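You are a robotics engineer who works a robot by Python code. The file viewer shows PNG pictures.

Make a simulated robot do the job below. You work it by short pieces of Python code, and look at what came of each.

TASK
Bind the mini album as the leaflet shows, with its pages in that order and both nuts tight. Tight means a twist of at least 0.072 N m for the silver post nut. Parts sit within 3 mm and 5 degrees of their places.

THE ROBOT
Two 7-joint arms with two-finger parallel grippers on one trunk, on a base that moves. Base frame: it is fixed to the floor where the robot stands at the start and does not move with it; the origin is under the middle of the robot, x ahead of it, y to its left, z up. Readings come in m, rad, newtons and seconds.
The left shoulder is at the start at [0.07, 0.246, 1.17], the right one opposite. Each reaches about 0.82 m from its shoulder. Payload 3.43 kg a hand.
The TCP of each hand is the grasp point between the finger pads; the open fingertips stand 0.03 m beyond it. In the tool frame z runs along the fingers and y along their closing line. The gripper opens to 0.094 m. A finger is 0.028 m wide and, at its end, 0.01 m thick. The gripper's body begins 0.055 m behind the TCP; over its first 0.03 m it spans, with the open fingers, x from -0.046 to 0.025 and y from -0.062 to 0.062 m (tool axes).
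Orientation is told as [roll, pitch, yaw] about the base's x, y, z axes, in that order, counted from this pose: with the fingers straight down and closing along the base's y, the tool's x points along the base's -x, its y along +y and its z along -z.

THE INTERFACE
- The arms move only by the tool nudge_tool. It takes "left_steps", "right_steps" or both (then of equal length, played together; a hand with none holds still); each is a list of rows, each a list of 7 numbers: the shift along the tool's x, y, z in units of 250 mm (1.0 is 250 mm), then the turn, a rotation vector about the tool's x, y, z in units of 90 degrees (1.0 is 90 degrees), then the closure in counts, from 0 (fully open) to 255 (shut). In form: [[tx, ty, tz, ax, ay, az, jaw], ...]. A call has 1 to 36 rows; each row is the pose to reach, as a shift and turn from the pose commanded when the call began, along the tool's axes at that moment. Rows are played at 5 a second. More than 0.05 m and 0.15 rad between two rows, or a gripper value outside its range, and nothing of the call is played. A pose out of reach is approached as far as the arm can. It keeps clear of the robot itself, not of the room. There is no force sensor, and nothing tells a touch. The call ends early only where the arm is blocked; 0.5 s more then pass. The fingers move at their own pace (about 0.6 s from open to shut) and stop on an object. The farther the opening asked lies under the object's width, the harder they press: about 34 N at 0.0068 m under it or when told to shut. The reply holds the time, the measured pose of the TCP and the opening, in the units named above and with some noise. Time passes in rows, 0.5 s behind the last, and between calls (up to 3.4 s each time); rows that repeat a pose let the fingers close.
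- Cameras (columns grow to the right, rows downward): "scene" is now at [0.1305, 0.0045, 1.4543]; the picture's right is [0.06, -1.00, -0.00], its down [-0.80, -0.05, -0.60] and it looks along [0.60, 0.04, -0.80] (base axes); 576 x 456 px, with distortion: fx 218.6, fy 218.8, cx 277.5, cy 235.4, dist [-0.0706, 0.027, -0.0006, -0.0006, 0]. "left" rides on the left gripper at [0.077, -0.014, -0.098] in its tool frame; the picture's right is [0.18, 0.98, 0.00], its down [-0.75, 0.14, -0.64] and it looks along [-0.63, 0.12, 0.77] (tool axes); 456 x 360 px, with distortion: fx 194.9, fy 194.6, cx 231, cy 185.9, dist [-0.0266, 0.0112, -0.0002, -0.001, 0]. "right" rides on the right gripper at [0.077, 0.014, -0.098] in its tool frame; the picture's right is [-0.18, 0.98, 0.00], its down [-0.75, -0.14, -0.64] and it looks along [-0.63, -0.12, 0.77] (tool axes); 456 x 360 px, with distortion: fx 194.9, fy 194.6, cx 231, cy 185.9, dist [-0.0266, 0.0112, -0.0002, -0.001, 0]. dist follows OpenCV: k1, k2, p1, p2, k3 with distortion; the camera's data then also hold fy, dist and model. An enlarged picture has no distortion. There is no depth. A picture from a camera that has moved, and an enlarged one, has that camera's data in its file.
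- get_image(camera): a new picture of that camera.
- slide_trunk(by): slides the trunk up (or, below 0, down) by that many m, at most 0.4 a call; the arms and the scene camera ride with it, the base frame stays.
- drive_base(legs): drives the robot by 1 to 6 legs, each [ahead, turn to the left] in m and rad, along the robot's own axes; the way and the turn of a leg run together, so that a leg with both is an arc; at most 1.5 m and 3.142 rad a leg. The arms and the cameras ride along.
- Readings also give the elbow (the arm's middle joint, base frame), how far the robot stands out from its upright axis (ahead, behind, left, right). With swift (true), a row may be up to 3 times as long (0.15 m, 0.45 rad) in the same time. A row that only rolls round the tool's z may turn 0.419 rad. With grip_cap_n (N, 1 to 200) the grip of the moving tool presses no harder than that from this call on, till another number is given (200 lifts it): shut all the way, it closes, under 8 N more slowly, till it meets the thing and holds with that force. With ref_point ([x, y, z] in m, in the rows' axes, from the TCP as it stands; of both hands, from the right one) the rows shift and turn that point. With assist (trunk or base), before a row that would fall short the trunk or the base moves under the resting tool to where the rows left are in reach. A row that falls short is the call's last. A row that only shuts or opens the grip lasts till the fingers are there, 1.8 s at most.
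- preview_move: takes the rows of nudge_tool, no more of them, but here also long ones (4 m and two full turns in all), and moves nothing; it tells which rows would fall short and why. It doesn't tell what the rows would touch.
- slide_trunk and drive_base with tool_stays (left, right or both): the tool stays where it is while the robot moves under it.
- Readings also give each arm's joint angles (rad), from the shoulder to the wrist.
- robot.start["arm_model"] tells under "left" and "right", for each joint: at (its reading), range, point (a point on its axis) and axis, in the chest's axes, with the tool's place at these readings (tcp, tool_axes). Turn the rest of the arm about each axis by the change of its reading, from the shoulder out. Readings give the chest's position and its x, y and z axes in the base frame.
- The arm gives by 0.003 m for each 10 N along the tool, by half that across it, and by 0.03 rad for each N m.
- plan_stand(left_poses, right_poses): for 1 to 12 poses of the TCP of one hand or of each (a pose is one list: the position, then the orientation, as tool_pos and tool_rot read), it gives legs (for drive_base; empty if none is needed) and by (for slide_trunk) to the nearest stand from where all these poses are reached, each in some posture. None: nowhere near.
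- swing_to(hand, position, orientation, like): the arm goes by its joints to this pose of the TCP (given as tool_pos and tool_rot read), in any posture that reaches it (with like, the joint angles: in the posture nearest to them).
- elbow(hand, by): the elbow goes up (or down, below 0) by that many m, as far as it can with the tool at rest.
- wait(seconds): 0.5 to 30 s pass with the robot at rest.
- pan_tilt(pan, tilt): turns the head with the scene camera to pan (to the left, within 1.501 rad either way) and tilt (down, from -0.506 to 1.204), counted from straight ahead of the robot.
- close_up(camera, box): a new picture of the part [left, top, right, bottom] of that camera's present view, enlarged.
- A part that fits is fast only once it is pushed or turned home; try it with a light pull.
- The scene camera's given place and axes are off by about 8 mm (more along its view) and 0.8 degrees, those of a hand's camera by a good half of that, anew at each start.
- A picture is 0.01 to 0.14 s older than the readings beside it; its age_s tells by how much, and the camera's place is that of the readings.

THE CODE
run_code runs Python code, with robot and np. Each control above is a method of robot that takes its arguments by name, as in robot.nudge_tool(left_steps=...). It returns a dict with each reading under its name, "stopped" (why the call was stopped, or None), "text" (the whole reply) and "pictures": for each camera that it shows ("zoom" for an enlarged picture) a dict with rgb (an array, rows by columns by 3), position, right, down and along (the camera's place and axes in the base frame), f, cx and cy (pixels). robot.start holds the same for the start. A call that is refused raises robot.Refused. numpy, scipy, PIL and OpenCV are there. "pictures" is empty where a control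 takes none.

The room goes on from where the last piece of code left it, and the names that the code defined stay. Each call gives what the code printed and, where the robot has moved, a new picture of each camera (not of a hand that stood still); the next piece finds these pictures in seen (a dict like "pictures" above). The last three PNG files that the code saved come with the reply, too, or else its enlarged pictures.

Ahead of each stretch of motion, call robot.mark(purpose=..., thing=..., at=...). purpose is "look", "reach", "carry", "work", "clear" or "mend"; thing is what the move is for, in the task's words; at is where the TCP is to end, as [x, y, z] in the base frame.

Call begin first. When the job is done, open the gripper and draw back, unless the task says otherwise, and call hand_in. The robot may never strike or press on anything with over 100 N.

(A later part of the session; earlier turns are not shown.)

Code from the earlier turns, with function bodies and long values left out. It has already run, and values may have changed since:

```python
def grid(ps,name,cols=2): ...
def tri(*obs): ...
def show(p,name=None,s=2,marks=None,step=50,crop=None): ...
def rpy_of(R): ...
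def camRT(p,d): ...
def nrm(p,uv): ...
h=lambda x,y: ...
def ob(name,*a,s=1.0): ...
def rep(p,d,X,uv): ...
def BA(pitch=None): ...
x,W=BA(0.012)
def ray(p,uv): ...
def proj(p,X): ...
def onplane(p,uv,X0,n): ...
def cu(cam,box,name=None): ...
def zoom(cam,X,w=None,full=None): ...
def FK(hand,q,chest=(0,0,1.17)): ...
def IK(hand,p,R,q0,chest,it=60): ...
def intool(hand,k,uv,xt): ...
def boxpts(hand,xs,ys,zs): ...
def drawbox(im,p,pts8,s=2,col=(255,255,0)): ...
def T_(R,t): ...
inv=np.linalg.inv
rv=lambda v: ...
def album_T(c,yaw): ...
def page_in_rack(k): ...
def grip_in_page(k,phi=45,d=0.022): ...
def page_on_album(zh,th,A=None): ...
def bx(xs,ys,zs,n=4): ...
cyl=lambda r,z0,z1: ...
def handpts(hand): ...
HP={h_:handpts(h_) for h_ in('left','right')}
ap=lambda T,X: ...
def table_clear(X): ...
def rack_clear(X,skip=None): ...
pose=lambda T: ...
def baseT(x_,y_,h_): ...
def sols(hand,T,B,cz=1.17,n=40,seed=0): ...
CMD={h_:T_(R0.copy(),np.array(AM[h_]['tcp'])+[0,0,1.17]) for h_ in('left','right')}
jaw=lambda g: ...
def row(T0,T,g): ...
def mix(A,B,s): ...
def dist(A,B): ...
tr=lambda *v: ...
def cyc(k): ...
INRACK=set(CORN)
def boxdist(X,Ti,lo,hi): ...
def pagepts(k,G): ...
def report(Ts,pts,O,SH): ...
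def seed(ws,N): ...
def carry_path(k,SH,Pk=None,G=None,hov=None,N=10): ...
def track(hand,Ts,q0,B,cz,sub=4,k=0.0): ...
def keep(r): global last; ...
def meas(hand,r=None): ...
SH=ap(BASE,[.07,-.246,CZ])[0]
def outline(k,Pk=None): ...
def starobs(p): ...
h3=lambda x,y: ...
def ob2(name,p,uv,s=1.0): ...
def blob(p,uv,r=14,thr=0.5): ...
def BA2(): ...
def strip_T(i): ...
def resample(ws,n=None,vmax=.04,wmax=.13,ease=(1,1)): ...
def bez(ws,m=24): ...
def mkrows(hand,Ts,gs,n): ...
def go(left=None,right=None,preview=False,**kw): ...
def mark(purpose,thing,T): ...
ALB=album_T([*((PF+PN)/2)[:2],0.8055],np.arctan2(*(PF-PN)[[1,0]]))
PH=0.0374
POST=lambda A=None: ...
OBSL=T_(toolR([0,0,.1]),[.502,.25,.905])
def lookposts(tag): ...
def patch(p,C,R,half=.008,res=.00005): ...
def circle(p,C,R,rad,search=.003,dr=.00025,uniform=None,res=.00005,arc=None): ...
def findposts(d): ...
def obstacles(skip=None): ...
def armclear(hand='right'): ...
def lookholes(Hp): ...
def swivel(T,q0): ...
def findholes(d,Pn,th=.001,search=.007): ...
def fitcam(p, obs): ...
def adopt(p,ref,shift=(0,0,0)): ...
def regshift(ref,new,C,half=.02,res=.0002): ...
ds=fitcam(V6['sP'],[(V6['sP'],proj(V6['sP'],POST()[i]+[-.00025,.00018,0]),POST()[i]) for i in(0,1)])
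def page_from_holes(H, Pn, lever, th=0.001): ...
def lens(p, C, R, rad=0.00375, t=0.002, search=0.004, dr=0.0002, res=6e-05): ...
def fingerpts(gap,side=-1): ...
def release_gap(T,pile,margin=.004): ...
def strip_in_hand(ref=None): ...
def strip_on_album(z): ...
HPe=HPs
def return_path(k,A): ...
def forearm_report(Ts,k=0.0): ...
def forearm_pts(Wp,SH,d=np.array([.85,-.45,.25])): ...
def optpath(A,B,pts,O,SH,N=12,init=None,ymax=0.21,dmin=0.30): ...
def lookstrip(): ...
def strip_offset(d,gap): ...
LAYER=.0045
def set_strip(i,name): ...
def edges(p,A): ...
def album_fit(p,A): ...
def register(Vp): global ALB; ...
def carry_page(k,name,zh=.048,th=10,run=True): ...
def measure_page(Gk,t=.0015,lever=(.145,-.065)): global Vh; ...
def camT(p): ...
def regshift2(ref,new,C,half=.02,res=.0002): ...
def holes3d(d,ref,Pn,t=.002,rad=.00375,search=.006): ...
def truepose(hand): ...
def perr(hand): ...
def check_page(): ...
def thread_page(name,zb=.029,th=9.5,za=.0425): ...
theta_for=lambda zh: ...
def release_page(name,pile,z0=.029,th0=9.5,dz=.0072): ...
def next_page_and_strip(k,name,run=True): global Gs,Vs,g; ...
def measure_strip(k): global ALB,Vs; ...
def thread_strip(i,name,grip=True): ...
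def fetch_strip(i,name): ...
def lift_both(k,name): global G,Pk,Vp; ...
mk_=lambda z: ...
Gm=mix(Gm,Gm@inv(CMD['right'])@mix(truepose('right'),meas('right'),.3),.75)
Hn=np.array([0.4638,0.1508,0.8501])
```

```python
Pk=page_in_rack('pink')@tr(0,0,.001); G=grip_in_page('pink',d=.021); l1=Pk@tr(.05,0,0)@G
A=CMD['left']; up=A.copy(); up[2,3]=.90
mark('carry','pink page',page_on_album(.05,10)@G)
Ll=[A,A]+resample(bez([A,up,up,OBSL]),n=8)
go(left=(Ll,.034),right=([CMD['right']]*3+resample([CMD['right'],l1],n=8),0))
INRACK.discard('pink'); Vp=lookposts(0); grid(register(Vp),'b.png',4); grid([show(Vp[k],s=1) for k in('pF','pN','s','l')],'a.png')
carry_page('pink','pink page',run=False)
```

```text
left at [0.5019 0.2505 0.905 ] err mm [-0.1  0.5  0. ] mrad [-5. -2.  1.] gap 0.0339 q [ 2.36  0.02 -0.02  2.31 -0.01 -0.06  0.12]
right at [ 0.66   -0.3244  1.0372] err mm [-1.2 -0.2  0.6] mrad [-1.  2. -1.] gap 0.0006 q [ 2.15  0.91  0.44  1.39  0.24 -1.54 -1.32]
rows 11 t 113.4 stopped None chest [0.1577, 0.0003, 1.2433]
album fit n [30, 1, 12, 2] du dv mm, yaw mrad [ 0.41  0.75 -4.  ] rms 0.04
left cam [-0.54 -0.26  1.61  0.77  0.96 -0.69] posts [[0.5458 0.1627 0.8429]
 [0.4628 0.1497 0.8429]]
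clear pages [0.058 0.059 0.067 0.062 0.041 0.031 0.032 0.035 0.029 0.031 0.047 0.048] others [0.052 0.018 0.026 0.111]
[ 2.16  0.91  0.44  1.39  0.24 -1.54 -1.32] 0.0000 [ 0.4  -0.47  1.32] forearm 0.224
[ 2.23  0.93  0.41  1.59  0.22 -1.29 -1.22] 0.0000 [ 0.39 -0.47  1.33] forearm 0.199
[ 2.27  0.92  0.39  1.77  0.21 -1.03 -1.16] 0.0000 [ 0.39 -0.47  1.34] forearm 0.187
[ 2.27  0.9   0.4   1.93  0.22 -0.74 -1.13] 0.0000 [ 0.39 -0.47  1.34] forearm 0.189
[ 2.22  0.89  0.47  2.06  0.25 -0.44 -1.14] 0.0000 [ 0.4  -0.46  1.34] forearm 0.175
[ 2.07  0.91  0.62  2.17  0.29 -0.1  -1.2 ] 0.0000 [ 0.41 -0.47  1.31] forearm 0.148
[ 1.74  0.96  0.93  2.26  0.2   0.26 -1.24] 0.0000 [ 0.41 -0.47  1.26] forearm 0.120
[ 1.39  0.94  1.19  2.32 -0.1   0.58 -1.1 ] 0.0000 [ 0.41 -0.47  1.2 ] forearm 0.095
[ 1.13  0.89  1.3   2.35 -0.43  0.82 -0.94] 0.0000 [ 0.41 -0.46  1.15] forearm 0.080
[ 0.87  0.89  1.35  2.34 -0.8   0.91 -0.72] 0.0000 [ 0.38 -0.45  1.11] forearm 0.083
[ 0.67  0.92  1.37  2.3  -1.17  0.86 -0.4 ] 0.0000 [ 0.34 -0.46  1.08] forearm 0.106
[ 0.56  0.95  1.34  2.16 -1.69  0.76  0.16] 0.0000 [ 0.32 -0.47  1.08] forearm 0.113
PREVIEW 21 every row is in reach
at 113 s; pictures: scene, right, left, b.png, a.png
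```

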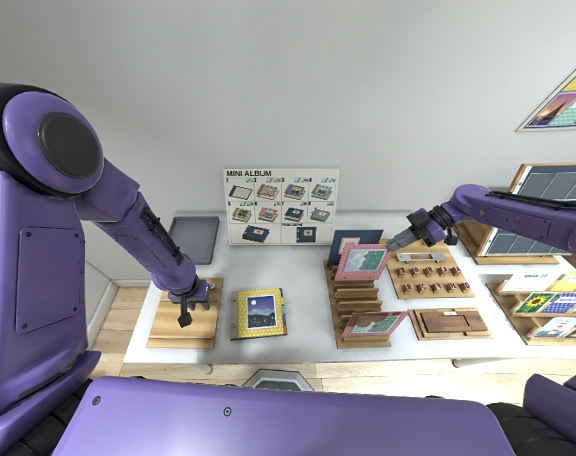

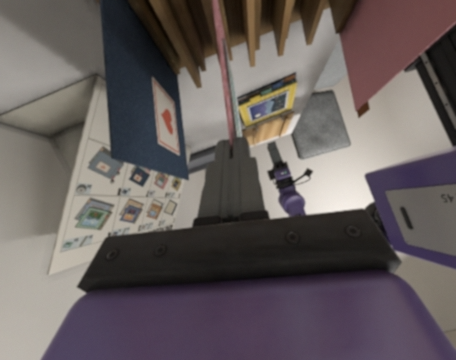

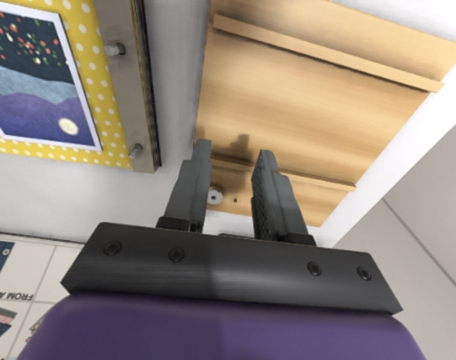

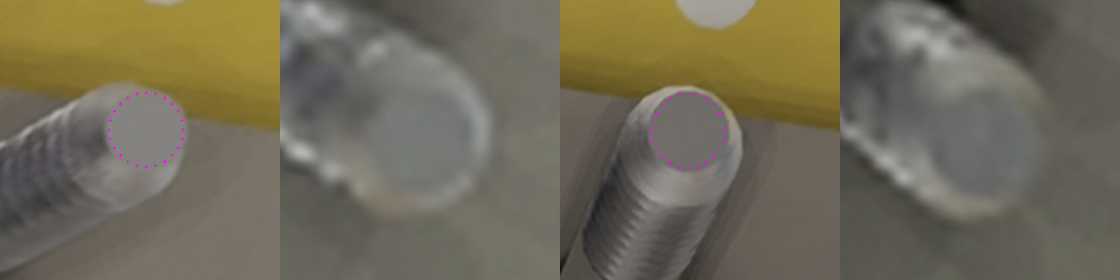

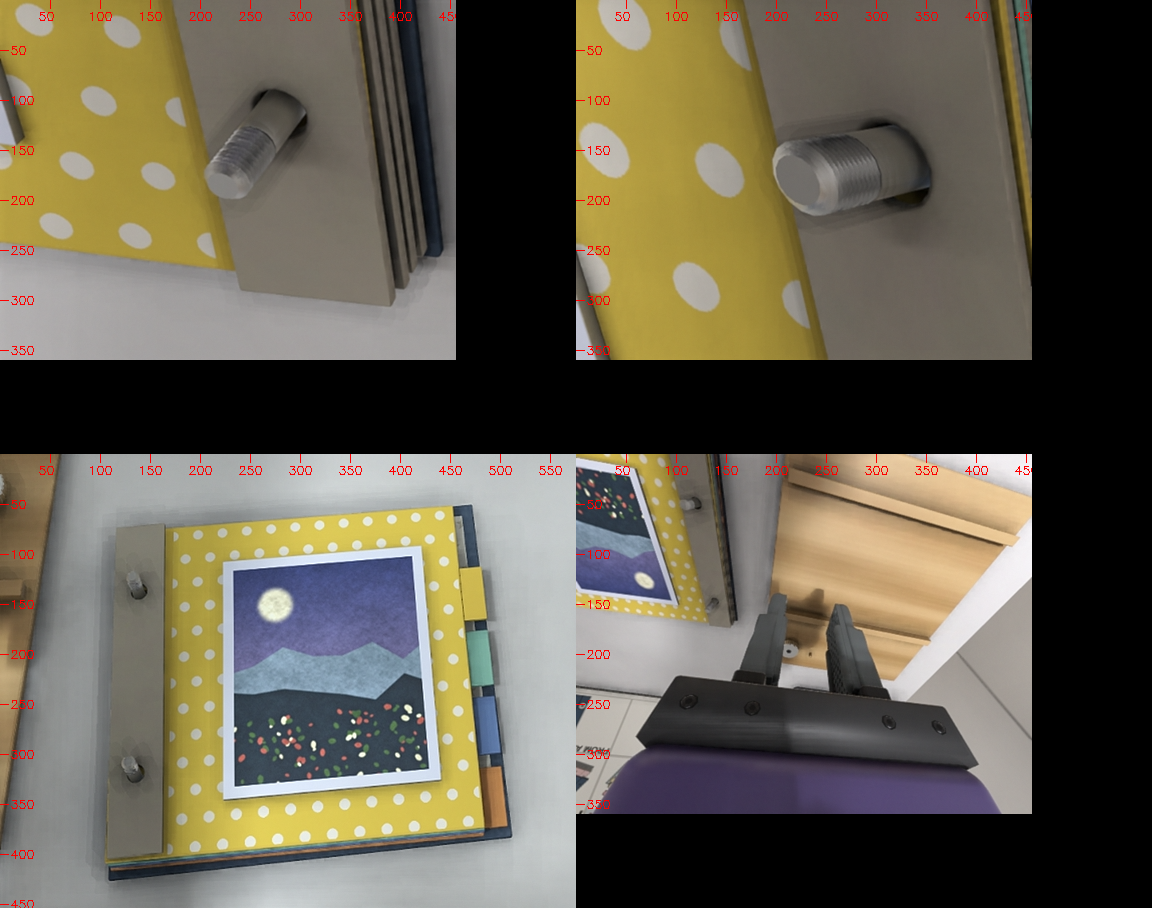

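```python
carry_page('pink','pink page')
Gm=measure_page(G); perr('right')
r_=zoom('right',POST()[1]-[0,0,.015],70)
zz=np.vstack([ap(ALB,[[0,-.042,z]]) for z in(.010,.015,.020,.025,.030,PH)])
show(r_,'b.png',s=2,marks=proj(r_,zz))
```

```text
clear pages [0.058 0.059 0.067 0.062 0.041 0.031 0.032 0.035 0.029 0.031 0.047 0.048] others [0.052 0.018 0.026 0.111]
right at [ 0.4494 -0.015   0.8816] err mm [ 1.1  0.4 -0.3] mrad [3. 0. 3.] gap 0.0006 q [ 0.53  0.92  1.33  2.1  -1.77  0.78  0.22]
rows 21 t 118.9 stopped None chest [0.1575, -0.0003, 1.244]
elbow [0.3192, -0.4608, 1.0703] forearm 0.112
album fit n [30, 0, 7, 1] du dv mm, yaw mrad [-0.01 -0.19  0.04] rms 0.02
pF hole-post mm [-0.81 -1.41 10.96] [0.0001, 0.0001]
pN hole-post mm [-0.92 -1.72 11.  ] [0.0001, 0.0001]
spacing 0.0842
page off nominal mm [ 1.5 -1.1  0.1] deg [0.01 0.05 0.2 ]
right by camera data: err mm [-0.2 -1.7 -0.2] mrad [ 1.1 -1.5  2.1]
at 119 s; pictures: scene, right, a.png, b.png
```

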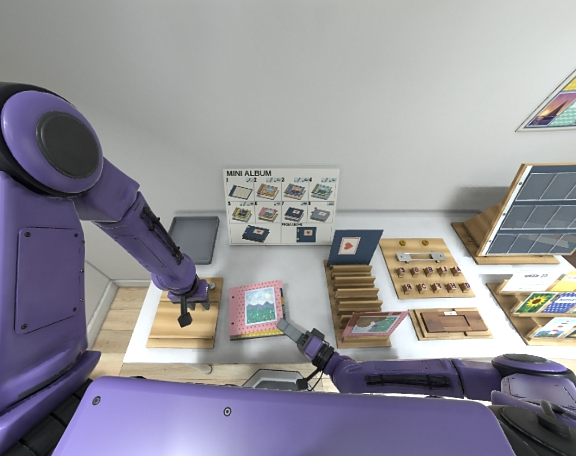

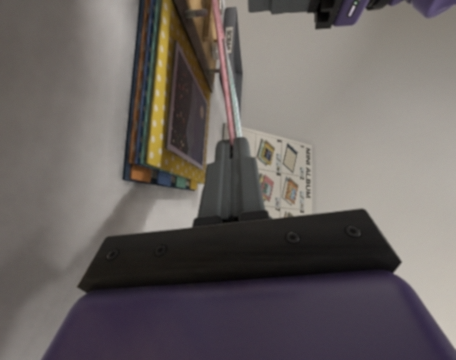

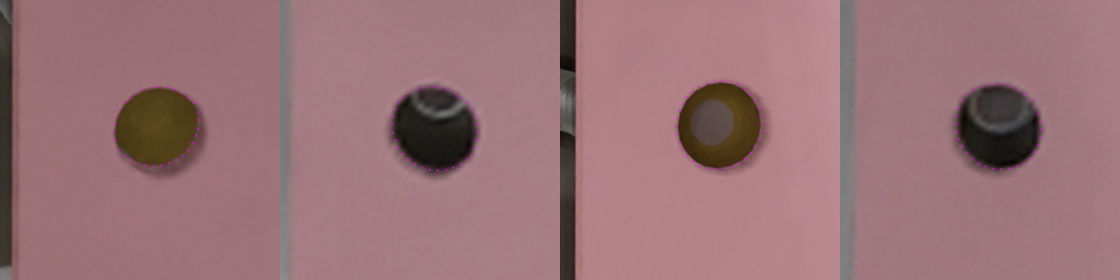

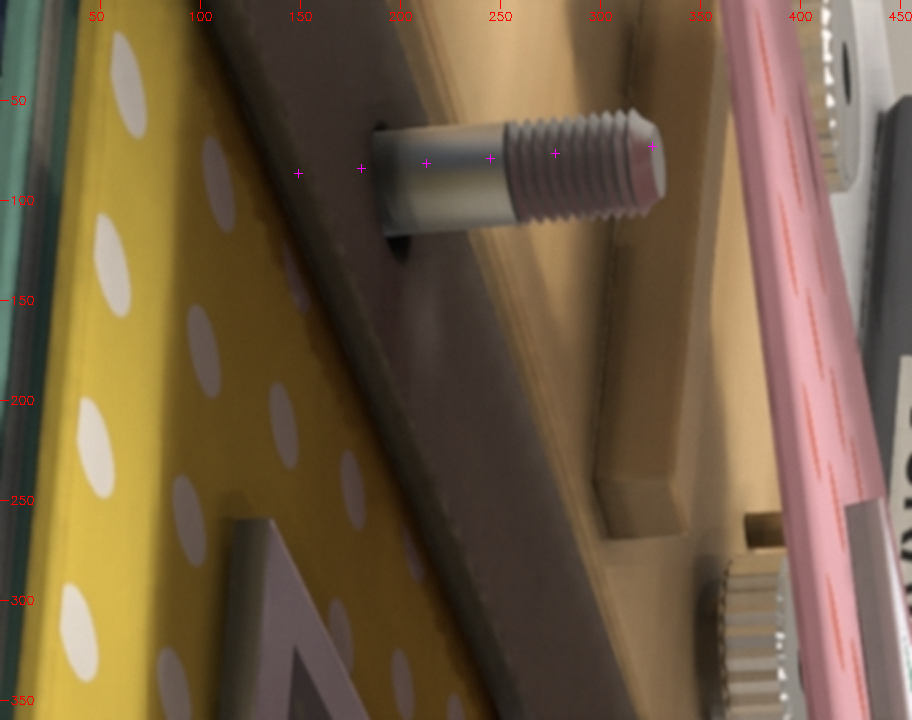

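```python
Gm=mix(Gm,Gm@inv(CMD['right'])@mix(truepose('right'),meas('right'),.25),.7)
def thread_page(name,zb=.029,th=9.5,za=.0425,n=4):
    Ta=page_on_album(za,th)@Gm; Tb=page_on_album(zb,th)@Gm; A=CMD['right']
    mark('carry',name,Tb)
    go(right=([mix(A,Ta,.5),mix(A,Ta,.9),Ta,Ta]+resample([Ta,Tb],n=n),0)); perr('right')
    album_fit(check_page()['s'],ALB)
thread_page('pink page',zb=.0248,th=10.2,n=5)
```

```text
right at [ 0.4484 -0.0157  0.8584] err mm [-0.3 -1.4 -0.4] mrad [-4.  1.  4.] gap 0.0006 q [ 0.51  0.88  1.34  2.02 -1.83  0.79  0.27]
rows 9 t 121.1 stopped None chest [0.1573, -0.0003, 1.2439]
right by camera data: err mm [-0.5 -1.   1.3] mrad [-4.3 -0.6  3.3]
album fit n [28, 0, 8, 1] du dv mm, yaw mrad [-0.07 -0.01  0.03] rms 0.04
at 121 s; pictures: scene, right, a.png
```

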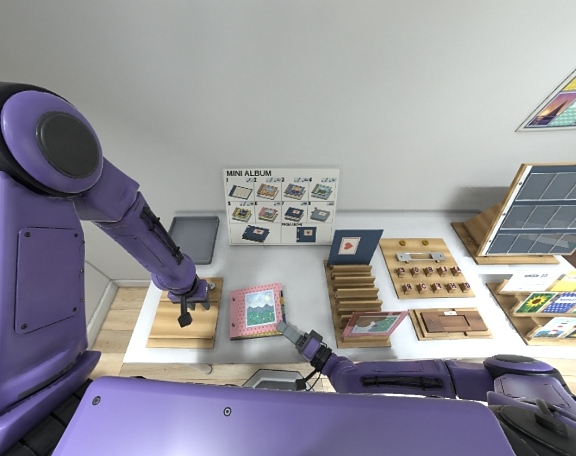

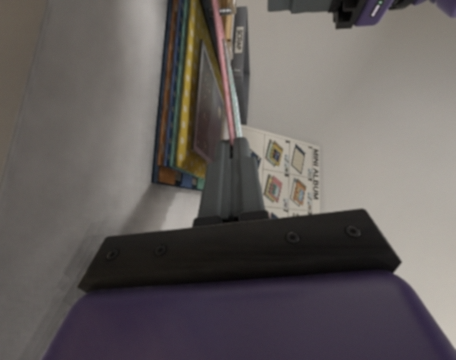

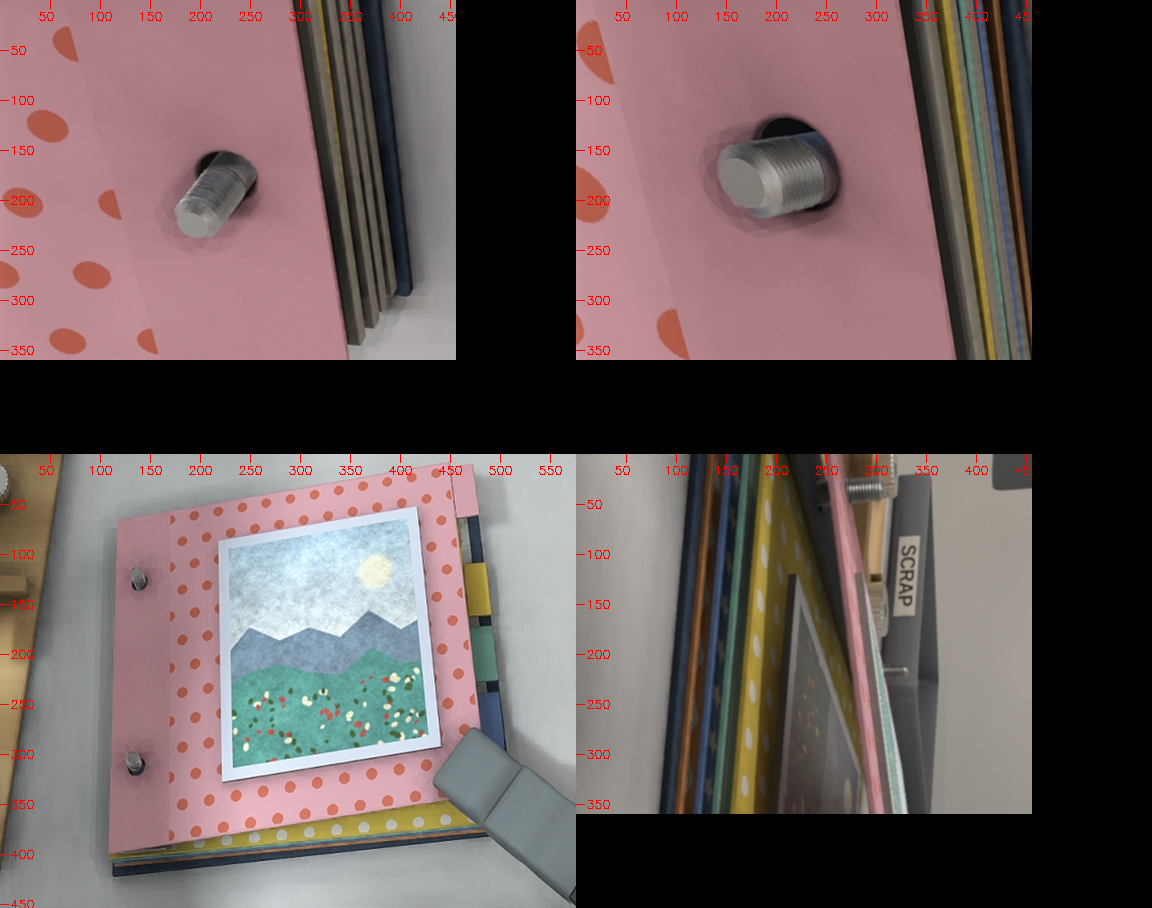

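```python
A=CMD['right']; gp=release_gap(A,.0172); print(gp)
out=A@tr(0,0,-.037)
def return_path(k,A,d=.021,dn=.001):
    g=page_in_rack(k)@tr(0,0,dn)@grip_in_page(k,d=d); pre=g@tr(0,0,-.019-d); O=obstacles()
    m1=tr(.07,.05,.07)@A; m2=mix(A,pre,.45); m2[:3,3]=[.57,-.04,1.04]; m3=mix(A,pre,.85); m3[:3,3]=[pre[0,3]+.03,-.25,1.07]
    Ts=optpath(A,pre,HPe,O,SH,init=seed([A,m1,m2,m3,pre],10))
    return [A]+Ts+[pre],g,O
Tr,g,Or=return_path('cover',out,d=.028,dn=0.0)
d=np.array([[boxdist(ap(T,HPe),Ti,lo,hi).min() for Ti,lo,hi,m in Or] for T in Tr]); print('clear pages',d[:,:-4].min(1).round(3),'others',d[:,-4:].min(0).round(3))
R1=resample([A,out],n=4); R2=resample(Tr,vmax=.042,wmax=.135)
mark('clear','pink page',out)
go(right=([A,A]+R1,[gp*.5]+[gp]*5))
mark('reach','front cover',g)
go(right=(R2,.02)); print(last['right_elbow'])
r_=cu('right',[175,90,295,185]); s_=zoom('scene',ap(ALB,[.07,0,0])[0],80)
grid([show(r_,s=1,marks=proj(r_,np.vstack([outline('cover'),ap(g,[[0,0,.03]])]))),show(s_,s=1)],'a.png')
```

```text
0.019999999999999962
clear pages [0.042 0.033 0.031 0.031 0.031 0.032 0.032 0.036 0.032 0.035 0.029 0.018] others [0.016 0.02  0.144 0.154]
right at [ 0.4269 -0.0432  0.8635] err mm [0.2 0.6 0.1] mrad [-2.  2.  4.] gap 0.0193 q [ 0.5   0.98  1.29  2.08 -1.93  0.83  0.31]
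rows 6 t 123.2 stopped None chest [0.1574, -0.0003, 1.2439]
right at [ 0.7483 -0.3497  1.0298] err mm [0.  0.9 0.2] mrad [ 3. -1.  1.] gap 0.0193 q [ 1.8   0.55  0.34  0.68  0.84 -1.97 -1.3 ]
rows 23 t 128.9 stopped None chest [0.1574, -0.0003, 1.244]
[0.4764, -0.3913, 1.2749]
at 129 s; pictures: scene, right, a.png
```

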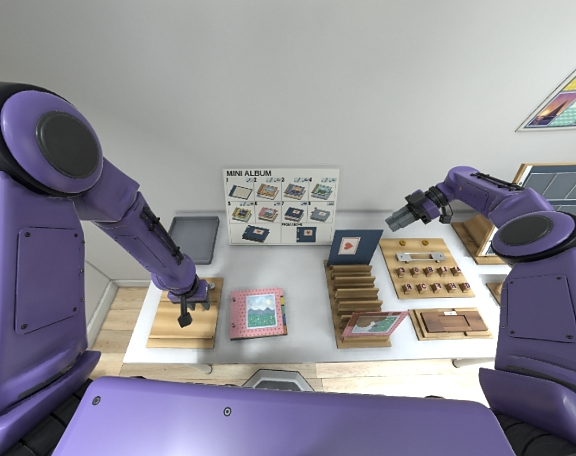

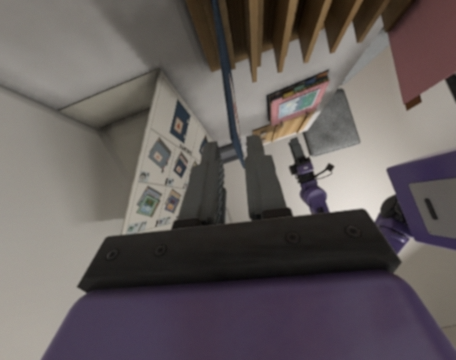

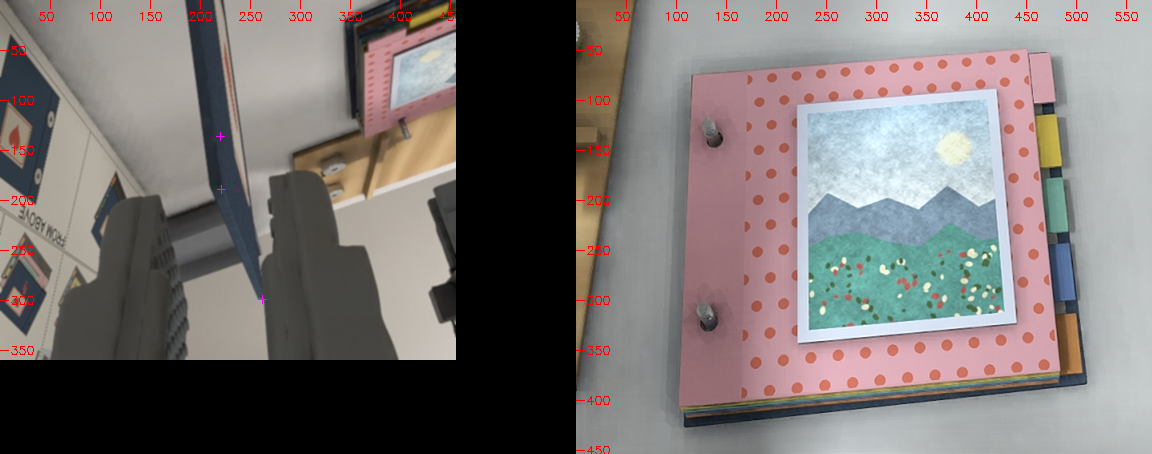

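```python
mark('reach','front cover',g)
go(right=(resample([CMD['right'],g],n=6)+[g]*2,[.02]*7+[0]))
assert .0015<last['right_finger_gap']<.005
Pk=page_in_rack('cover'); G=grip_in_page('cover',d=.028); l1=Pk@tr(.05,0,0)@G
mark('carry','front cover',page_on_album(.05,9)@G)
go(right=(resample([CMD['right'],l1],n=7),0))
INRACK.discard('cover'); Vp=lookposts(0); grid(register(Vp),'b.png',4)
s_=cu('scene',[318,205,428,292]); r_=cu('right',[150,0,350,158]); grid([s_,r_],'a.png')
carry_page('cover','front cover',zh=.051,th=9,run=False)
```

```text
right at [ 0.7402 -0.3181  0.9974] err mm [ 0.4 -0.3  0.4] mrad [ 3. -3. -0.] gap 0.0022 q [ 1.82  0.53  0.3   0.84  0.77 -1.76 -1.43]
rows 8 t 131.2 stopped None chest [0.1576, -0.0003, 1.244]
right at [ 0.7498 -0.3169  1.0469] err mm [0.5 0.3 0.8] mrad [ 2. -2.  1.] gap 0.0022 q [ 1.91  0.51  0.28  0.83  0.83 -1.86 -1.33]
rows 7 t 133.1 stopped None chest [0.1591, -0.0007, 1.2442]
album fit n [30, 0, 10, 2] du dv mm, yaw mrad [-0.17  0.11  0.14] rms 0.04
left cam [-0.37 -0.03  1.52  0.51  0.94 -0.65] posts [[0.5459 0.1629 0.8429]
 [0.4629 0.1499 0.8429]]
clear pages [0.24  0.198 0.139 0.1   0.065 0.032 0.036 0.031 0.03  0.036 0.041 0.044] others [0.04  0.022 0.027 0.04 ]
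[ 1.91  0.51  0.28  0.84  0.82 -1.85 -1.33] 0.0000 [ 0.48 -0.38  1.3 ] forearm 0.308
[ 2.12  0.54  0.19  1.25  0.78 -1.44 -1.38] 0.0000 [ 0.46 -0.39  1.35] forearm 0.303
[ 2.25  0.55  0.16  1.56  0.82 -1.09 -1.43] 0.0000 [ 0.44 -0.4   1.38] forearm 0.265
[ 2.32  0.58  0.18  1.81  0.9  -0.74 -1.53] 0.0000 [ 0.43 -0.4   1.39] forearm 0.220
[ 2.29  0.71  0.33  2.01  1.04 -0.33 -1.76] 0.0001 [ 0.41 -0.43  1.37] forearm 0.180
[ 1.67  1.1   1.06  2.17  0.75  0.32 -1.96] 0.0000 [ 0.38 -0.49  1.24] forearm 0.143
[ 1.29  1.07  1.37  2.28  0.14  0.66 -1.51] 0.0000 [ 0.38 -0.49  1.19] forearm 0.110
[ 1.07  0.98  1.45  2.33 -0.26  0.95 -1.25] 0.0000 [ 0.39 -0.47  1.15] forearm 0.086
[ 0.89  0.91  1.47  2.35 -0.61  1.12 -1.05] 0.0000 [ 0.38 -0.46  1.11] forearm 0.077
[ 0.71  0.91  1.46  2.34 -0.91  1.09 -0.77] 0.0000 [ 0.36 -0.46  1.09] forearm 0.091
[ 0.56  0.94  1.44  2.29 -1.25  0.91 -0.35] 0.0000 [ 0.33 -0.47  1.08] forearm 0.111
[ 0.52  0.96  1.38  2.16 -1.74  0.74  0.22] 0.0000 [ 0.32 -0.47  1.08] forearm 0.111
PREVIEW 24 every row is in reach
at 133 s; pictures: scene, right, b.png, a.png
```

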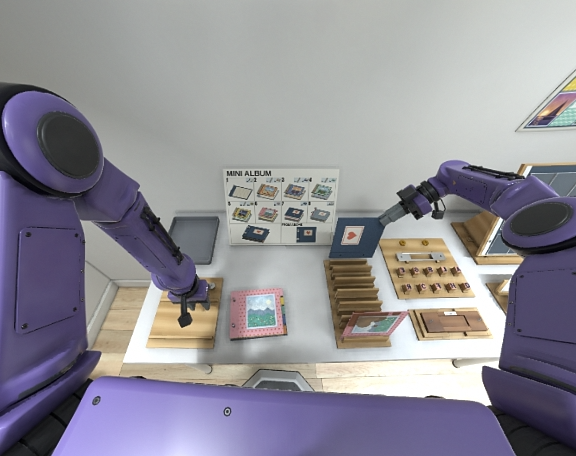

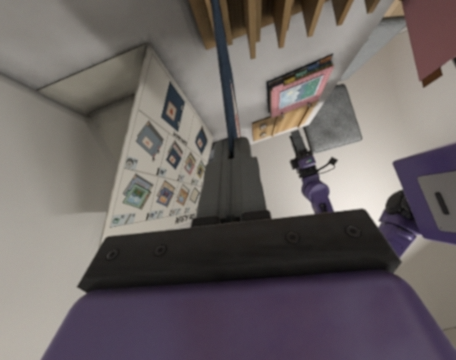

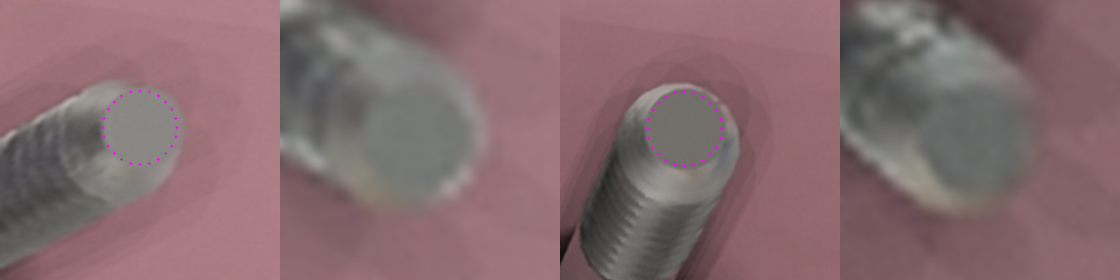

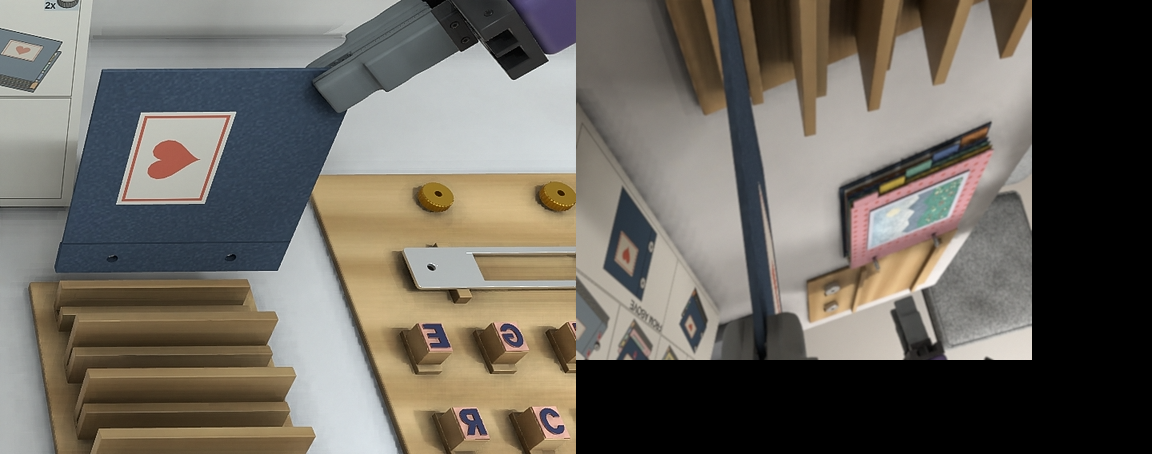

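```python
carry_page('cover','front cover',zh=.055,th=8)
Pn=CMD['right']@inv(G); Vh=lookholes(ap(Pn,[[0,.042,0],[0,-.042,0]]))
Vh['rs']=zoom('right',ap(Pn,[0,-.06,0])[0],90); Vh['ls']=zoom('left',ap(Pn,[-.005,.06,0])[0],64)
grid([show(Vh[k],s=1,marks=proj(Vh[k],ap(Pn,[[0,.042,0],[0,-.042,0]]))) for k in('pF','pN','sP','s','rs','ls')],'a.png',3)
```

```text
clear pages [0.24  0.199 0.14  0.101 0.065 0.032 0.036 0.031 0.03  0.036 0.041 0.044] others [0.04  0.022 0.027 0.04 ]
right at [ 0.4516 -0.0199  0.8841] err mm [1.5 0.  0.3] mrad [-3.  2.  2.] gap 0.0022 q [ 0.47  0.94  1.41  2.1  -1.83  0.74  0.3 ]
rows 24 t 138.4 stopped None chest [0.1578, -0.0009, 1.2429]
elbow [0.3103, -0.4648, 1.0666] forearm 0.108
at 138 s; pictures: scene, right, a.png
```

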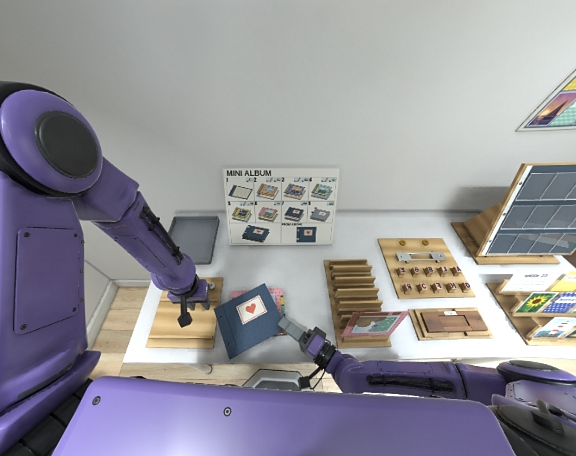

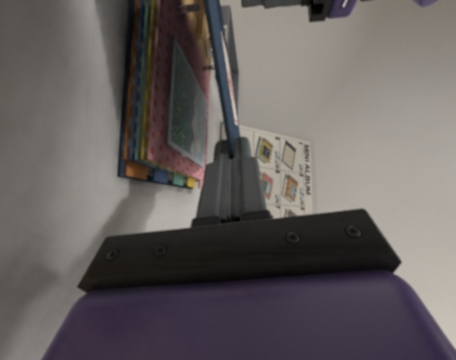

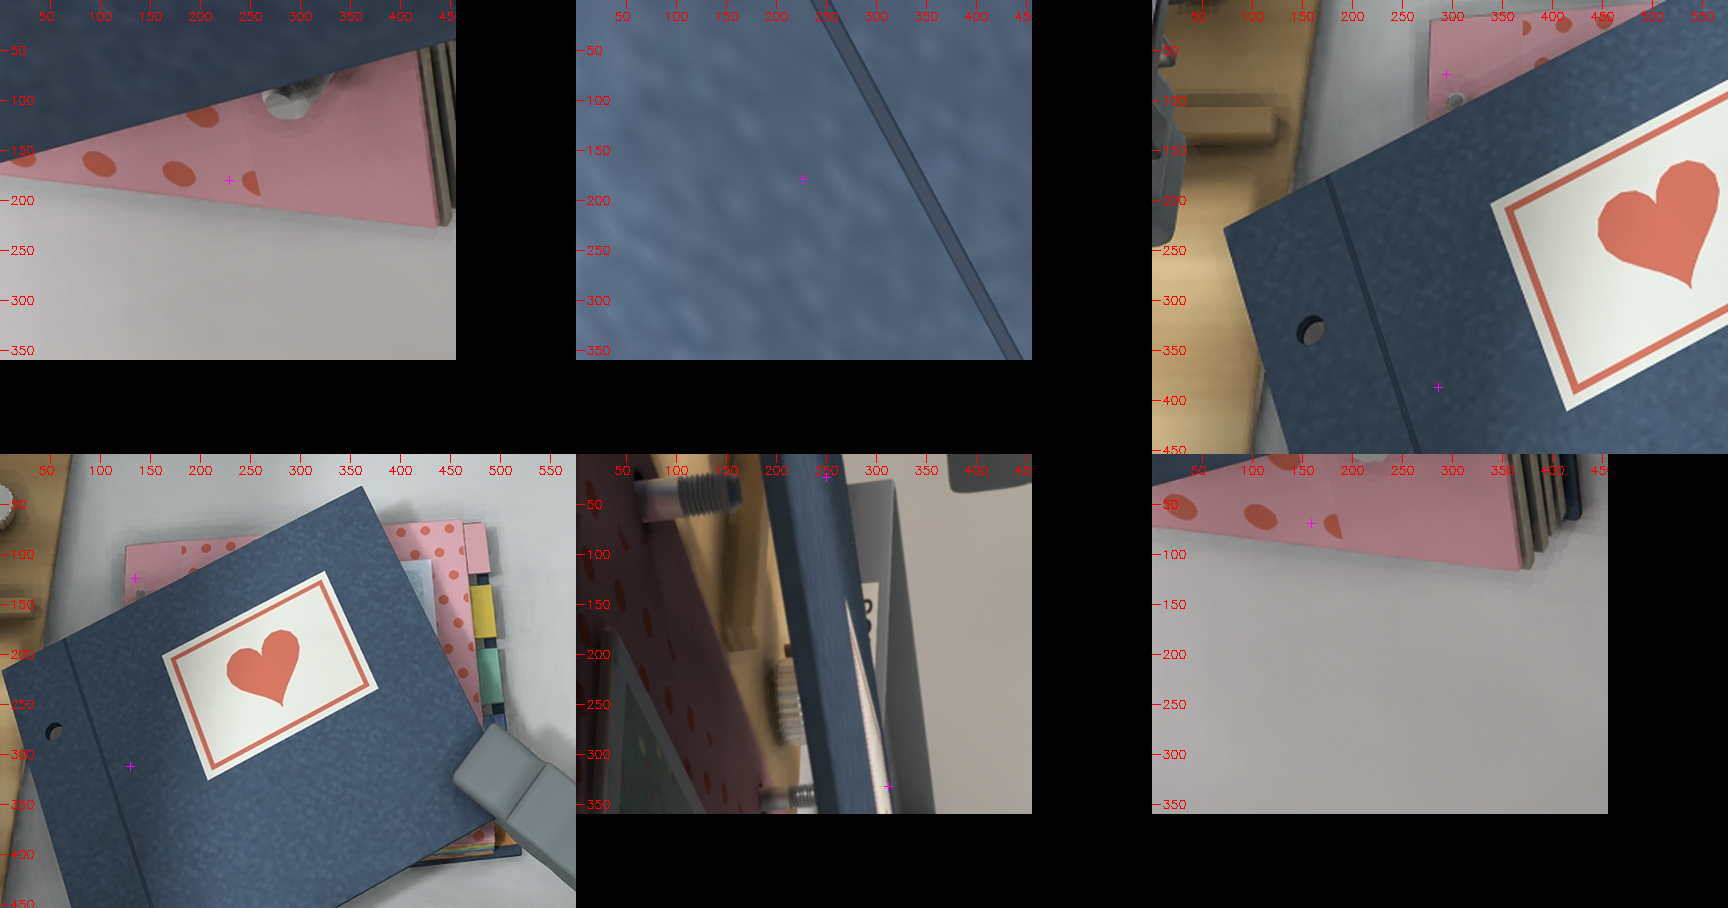

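```python
C1={'s':zoom('scene',[.47,.11,.86],90),'l':cu('left',[0,0,260,205]),'sr':cu('scene',[315,230,425,350]),'sl':cu('scene',[215,160,350,255])}
C1['s']['d']=ds; C1['l']['d']=Vp['l']['d']
show(C1['s'],'a.png'); show(C1['l'],'b.png',s=2)
grid([show(C1['sr'],s=1,marks=proj(C1['sr'],np.vstack([outline('stain')[:2],W['rackNL'],W['rackNR'],W['spot']]))),show(C1['sl'],s=1,marks=proj(C1['sl'],np.array([W[n] for n in('heartA','heartB','heartC','leafBL')])))],'c.png')
```

```text
at 138 s; pictures: a.png, b.png, c.png
```

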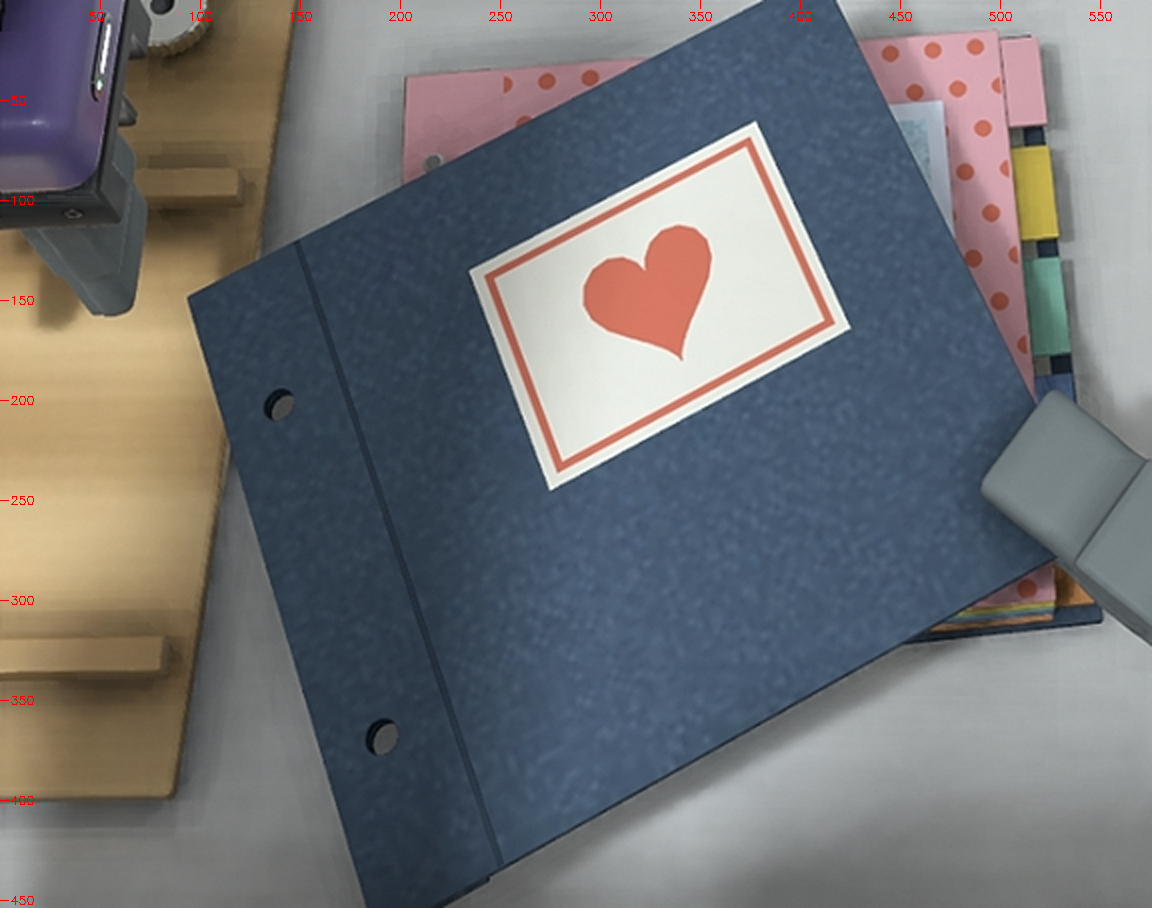

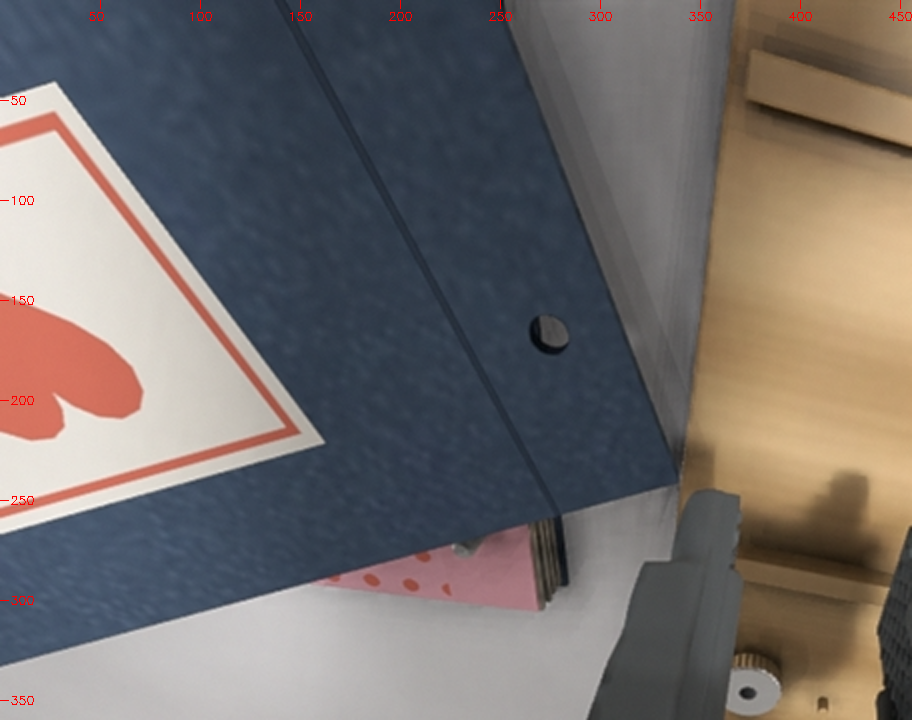

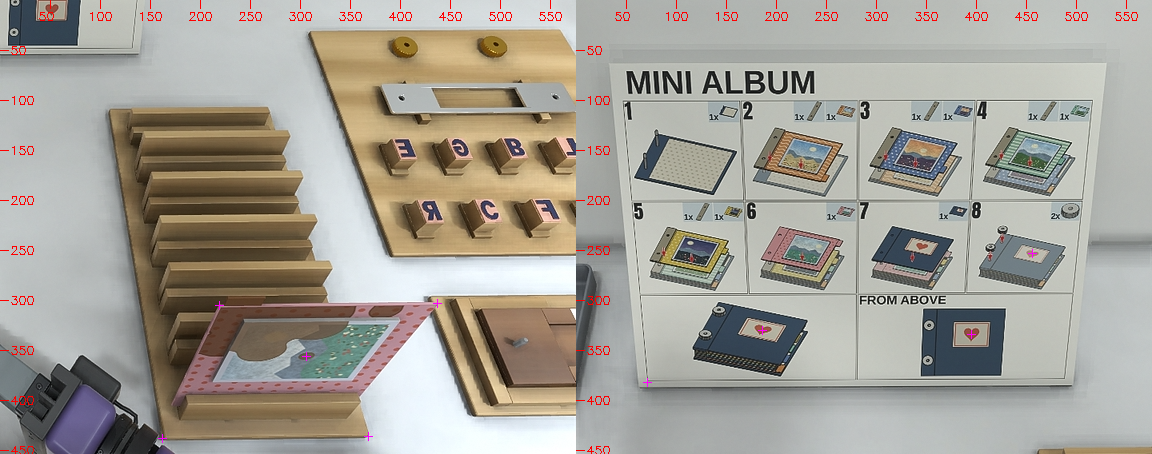

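```python
F={n:tri((C1['s'],h(*a)),(C1['l'],h(*b))) for n,(a,b) in {'cornerFL':((188,297),(680,483)),'labTL':((469,271),(325,442)),'labBL':((551,490),(56,82)),'holeF':((279,404),(549,334))}.items()}
for n in F: print(n,F[n], 'tool',ap(inv(CMD['right']),F[n][0])*1000)
gpt=ap(CMD['right'],[0,.0015,.02])[0]
pp=np.array([F[n][0] for n in F]+[gpt]); n_=np.linalg.svd(pp-pp.mean(0))[2][2]; n_*=np.sign(n_[2]); print('plane res',(pp-pp.mean(0))@n_*1000,'normal in tool',CMD['right'][:3,:3].T@n_)
hN=onplane(C1['s'],h(382,736),pp.mean(0),n_); hF=F['holeF'][0]; print(np.linalg.norm(hN-hF))
v=(hF-hN)/np.linalg.norm(hF-hN); v-=n_*(v@n_); u=np.cross(v,n_)
Cm=T_(np.stack([u,v,n_],1),(hF+hN)/2-.0015*n_)
COV={n:ap(inv(Cm),F[n][0])[0] for n in F}
for n,q in(('labTR',(756,121)),('labBR',(850,327))): COV[n]=ap(inv(Cm),onplane(C1['s'],h(*q),pp.mean(0),n_))[0]
print(COV)
Gc=inv(Cm)@CMD['right']; print('tool in cover',Gc[:3,3],'z',Gc[:3,2],'phi',np.degrees(np.arctan2(Gc[1,2],-Gc[0,2])),'nominal',G[:3,3])
Rr_=inv(G)@Gc; 
# pivot: the point that has not moved between nominal and present grip
M_=(Gc@inv(G))[:2]; piv=np.linalg.solve(np.eye(2)-M_[:,:2],M_[:,3]); print('pivot in cover',piv,'in tool',ap(inv(Gc),[*piv,0]))
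print('post tips under cover plane (mm)',ap(inv(Cm),POST())*1000)
for zh,th in((.031,8),(.031,9),(.031,10)):
    T=page_on_album(zh,th)@Gc; X=ap(T,HP['right']); print(zh,th,'table %.4f'%(table_clear(X)-.002),'stain %.3f'%boxdist(X,*obstacles()[0][:3]).min(),'rack %.3f'%boxdist(X,*obstacles()[2][:3]).min(),T[:3,3])
```

```text
cornerFL (array([0.5041, 0.2173, 0.8507]), [0.0004, 0.0004]) tool [[ 97.7377  -1.3073 225.1896]]
labTL (array([0.5103, 0.1442, 0.8631]), [0.0001, 0.0001]) tool [[ 48.9771   0.8068 169.0286]]
labBL (array([0.4581, 0.115 , 0.8657]), [0.0001, 0.0001]) tool [[ 73.9208   0.4744 114.5963]]
holeF (array([0.4773, 0.1869, 0.8556]), [0.0, 0.0]) tool [[101.2769  -0.0397 184.5111]]
plane res [-0.7052  0.5141  0.1174  0.3463 -0.2727] normal in tool [0.0111 0.9999 0.0063]
0.08389550958219405
{'cornerFL': array([-0.014 ,  0.0803,  0.0006]), 'labTL': array([0.054 , 0.05  , 0.0018]), 'labBL': array([ 0.0543, -0.0099,  0.0014]), 'holeF': array([0.    , 0.0419, 0.0017]), 'labTR': array([0.1341, 0.05  , 0.0013]), 'labBR': array([ 0.1342, -0.0096,  0.0013])}
tool in cover [ 0.1696 -0.0827 -0.0006] z [-0.4215  0.9068  0.0063] phi 65.0699800273873 nominal [ 0.1674 -0.0809  0.    ]
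pivot in cover [ 0.1635 -0.088 ] in tool [[ 0.0078  0.0005 -0.0023]]
post tips under cover plane (mm) [[ 52.0188  91.08   -16.33  ]
 [ 23.1971  12.1792 -16.0424]]
0.031 8 table 0.0076 stain 0.074 rack 0.058 [ 0.4487 -0.0224  0.8595]
0.031 9 table 0.0106 stain 0.074 rack 0.058 [ 0.4487 -0.022   0.8625]
0.031 10 table 0.0136 stain 0.075 rack 0.058 [ 0.4486 -0.0215  0.8654]
at 138 s; pictures: none, as the robot has not moved
```

```python
hov=page_on_album(.052,8.5)@Gc; ins=page_on_album(.030,8.5)@Gc
print(ap(hov,[0,0,-.19]),ap(hov,[.1,.014,-.11]))
Rr=resample([CMD['right'],hov],n=8)
go(right=(Rr+resample([hov,ins],n=4)+resample([ins,ins@tr(0,0,-.04)],n=3),0),preview=True)
go(right=(Rr+resample([hov,ins],n=4),0),preview=True)
go(right=(Rr,0),preview=True)
for T in Rr: 
    Cc=T@inv(Gc); X=ap(Cc,[[u,v,-.0047] for u in(-.014,.016) for v in(-.08,0,.08)]); print(ap(inv(Cc),POST())[:,2].round(4),X[:,2].min().round(4))
```

```text
[[ 0.2908 -0.1273  0.8927]] [[0.3014 0.001  0.8897]]
PREVIEW 15 every row is in reach
PREVIEW 12 every row is in reach
PREVIEW 8 every row is in reach
[-0.0162 -0.016 ] 0.8456
[-0.016  -0.0158] 0.846
[-0.0157 -0.0155] 0.8467
[-0.0153 -0.0152] 0.8478
[-0.0149 -0.0149] 0.849
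[-0.0147 -0.0146] 0.8499
[-0.0145 -0.0145] 0.8505
[-0.0144 -0.0144] 0.8508
at 138 s; pictures: scene
```

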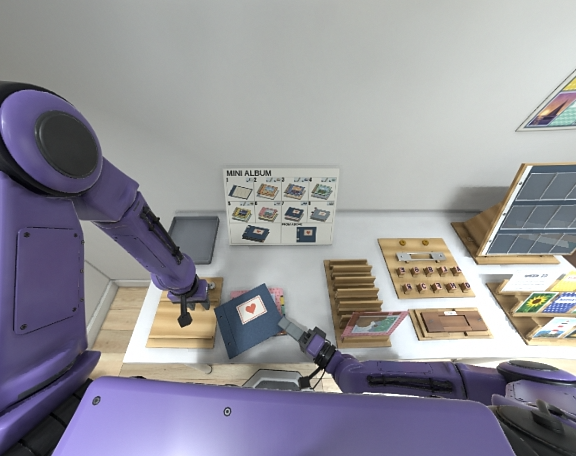

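```python
mark('mend','front cover',hov)
go(right=(Rr,0)); perr('right'); print(last['right_elbow'])
Pn=CMD['right']@inv(Gc); Ht=ap(Pn,[[0,.042,.0015],[0,-.042,.0015]]); Vh=lookholes(Ht)
for k in('pF','pN','l'): Vh[k]['d']=Vp['l']['d']
for k in('sP','s'): Vh[k]['d']=ds
Vh['rs']=zoom('right',ap(Pn,[0,-.06,0])[0],90)
album_fit(Vh['s'],ALB)
bright=lambda p,k=2.0:dict(p,rgb=np.uint8(np.clip(p['rgb']*k,0,255)))
grid([show(bright(Vh[k],1.8),s=1,marks=proj(Vh[k],Ht)) for k in('pF','pN','sP','s','rs','r')],'a.png',3)
```

```text
right at [ 0.4498 -0.0234  0.8819] err mm [ 1.1 -1.2 -0.1] mrad [ 1. -1.  5.] gap 0.0022 q [ 0.24  0.81  1.52  2.06 -1.83  1.13 -0.07]
rows 8 t 140.4 stopped None chest [0.1577, -0.0008, 1.2432]
right by camera data: err mm [ 0.6 -0.8  0. ] mrad [ 1.  -0.9  4.4]
[0.2774, -0.4366, 1.0276]
album fit n [30, 0, 0, 2] du dv mm, yaw mrad [ 0.07 -0.28  0.05] rms 0.03
at 140 s; pictures: scene, right, a.png
```

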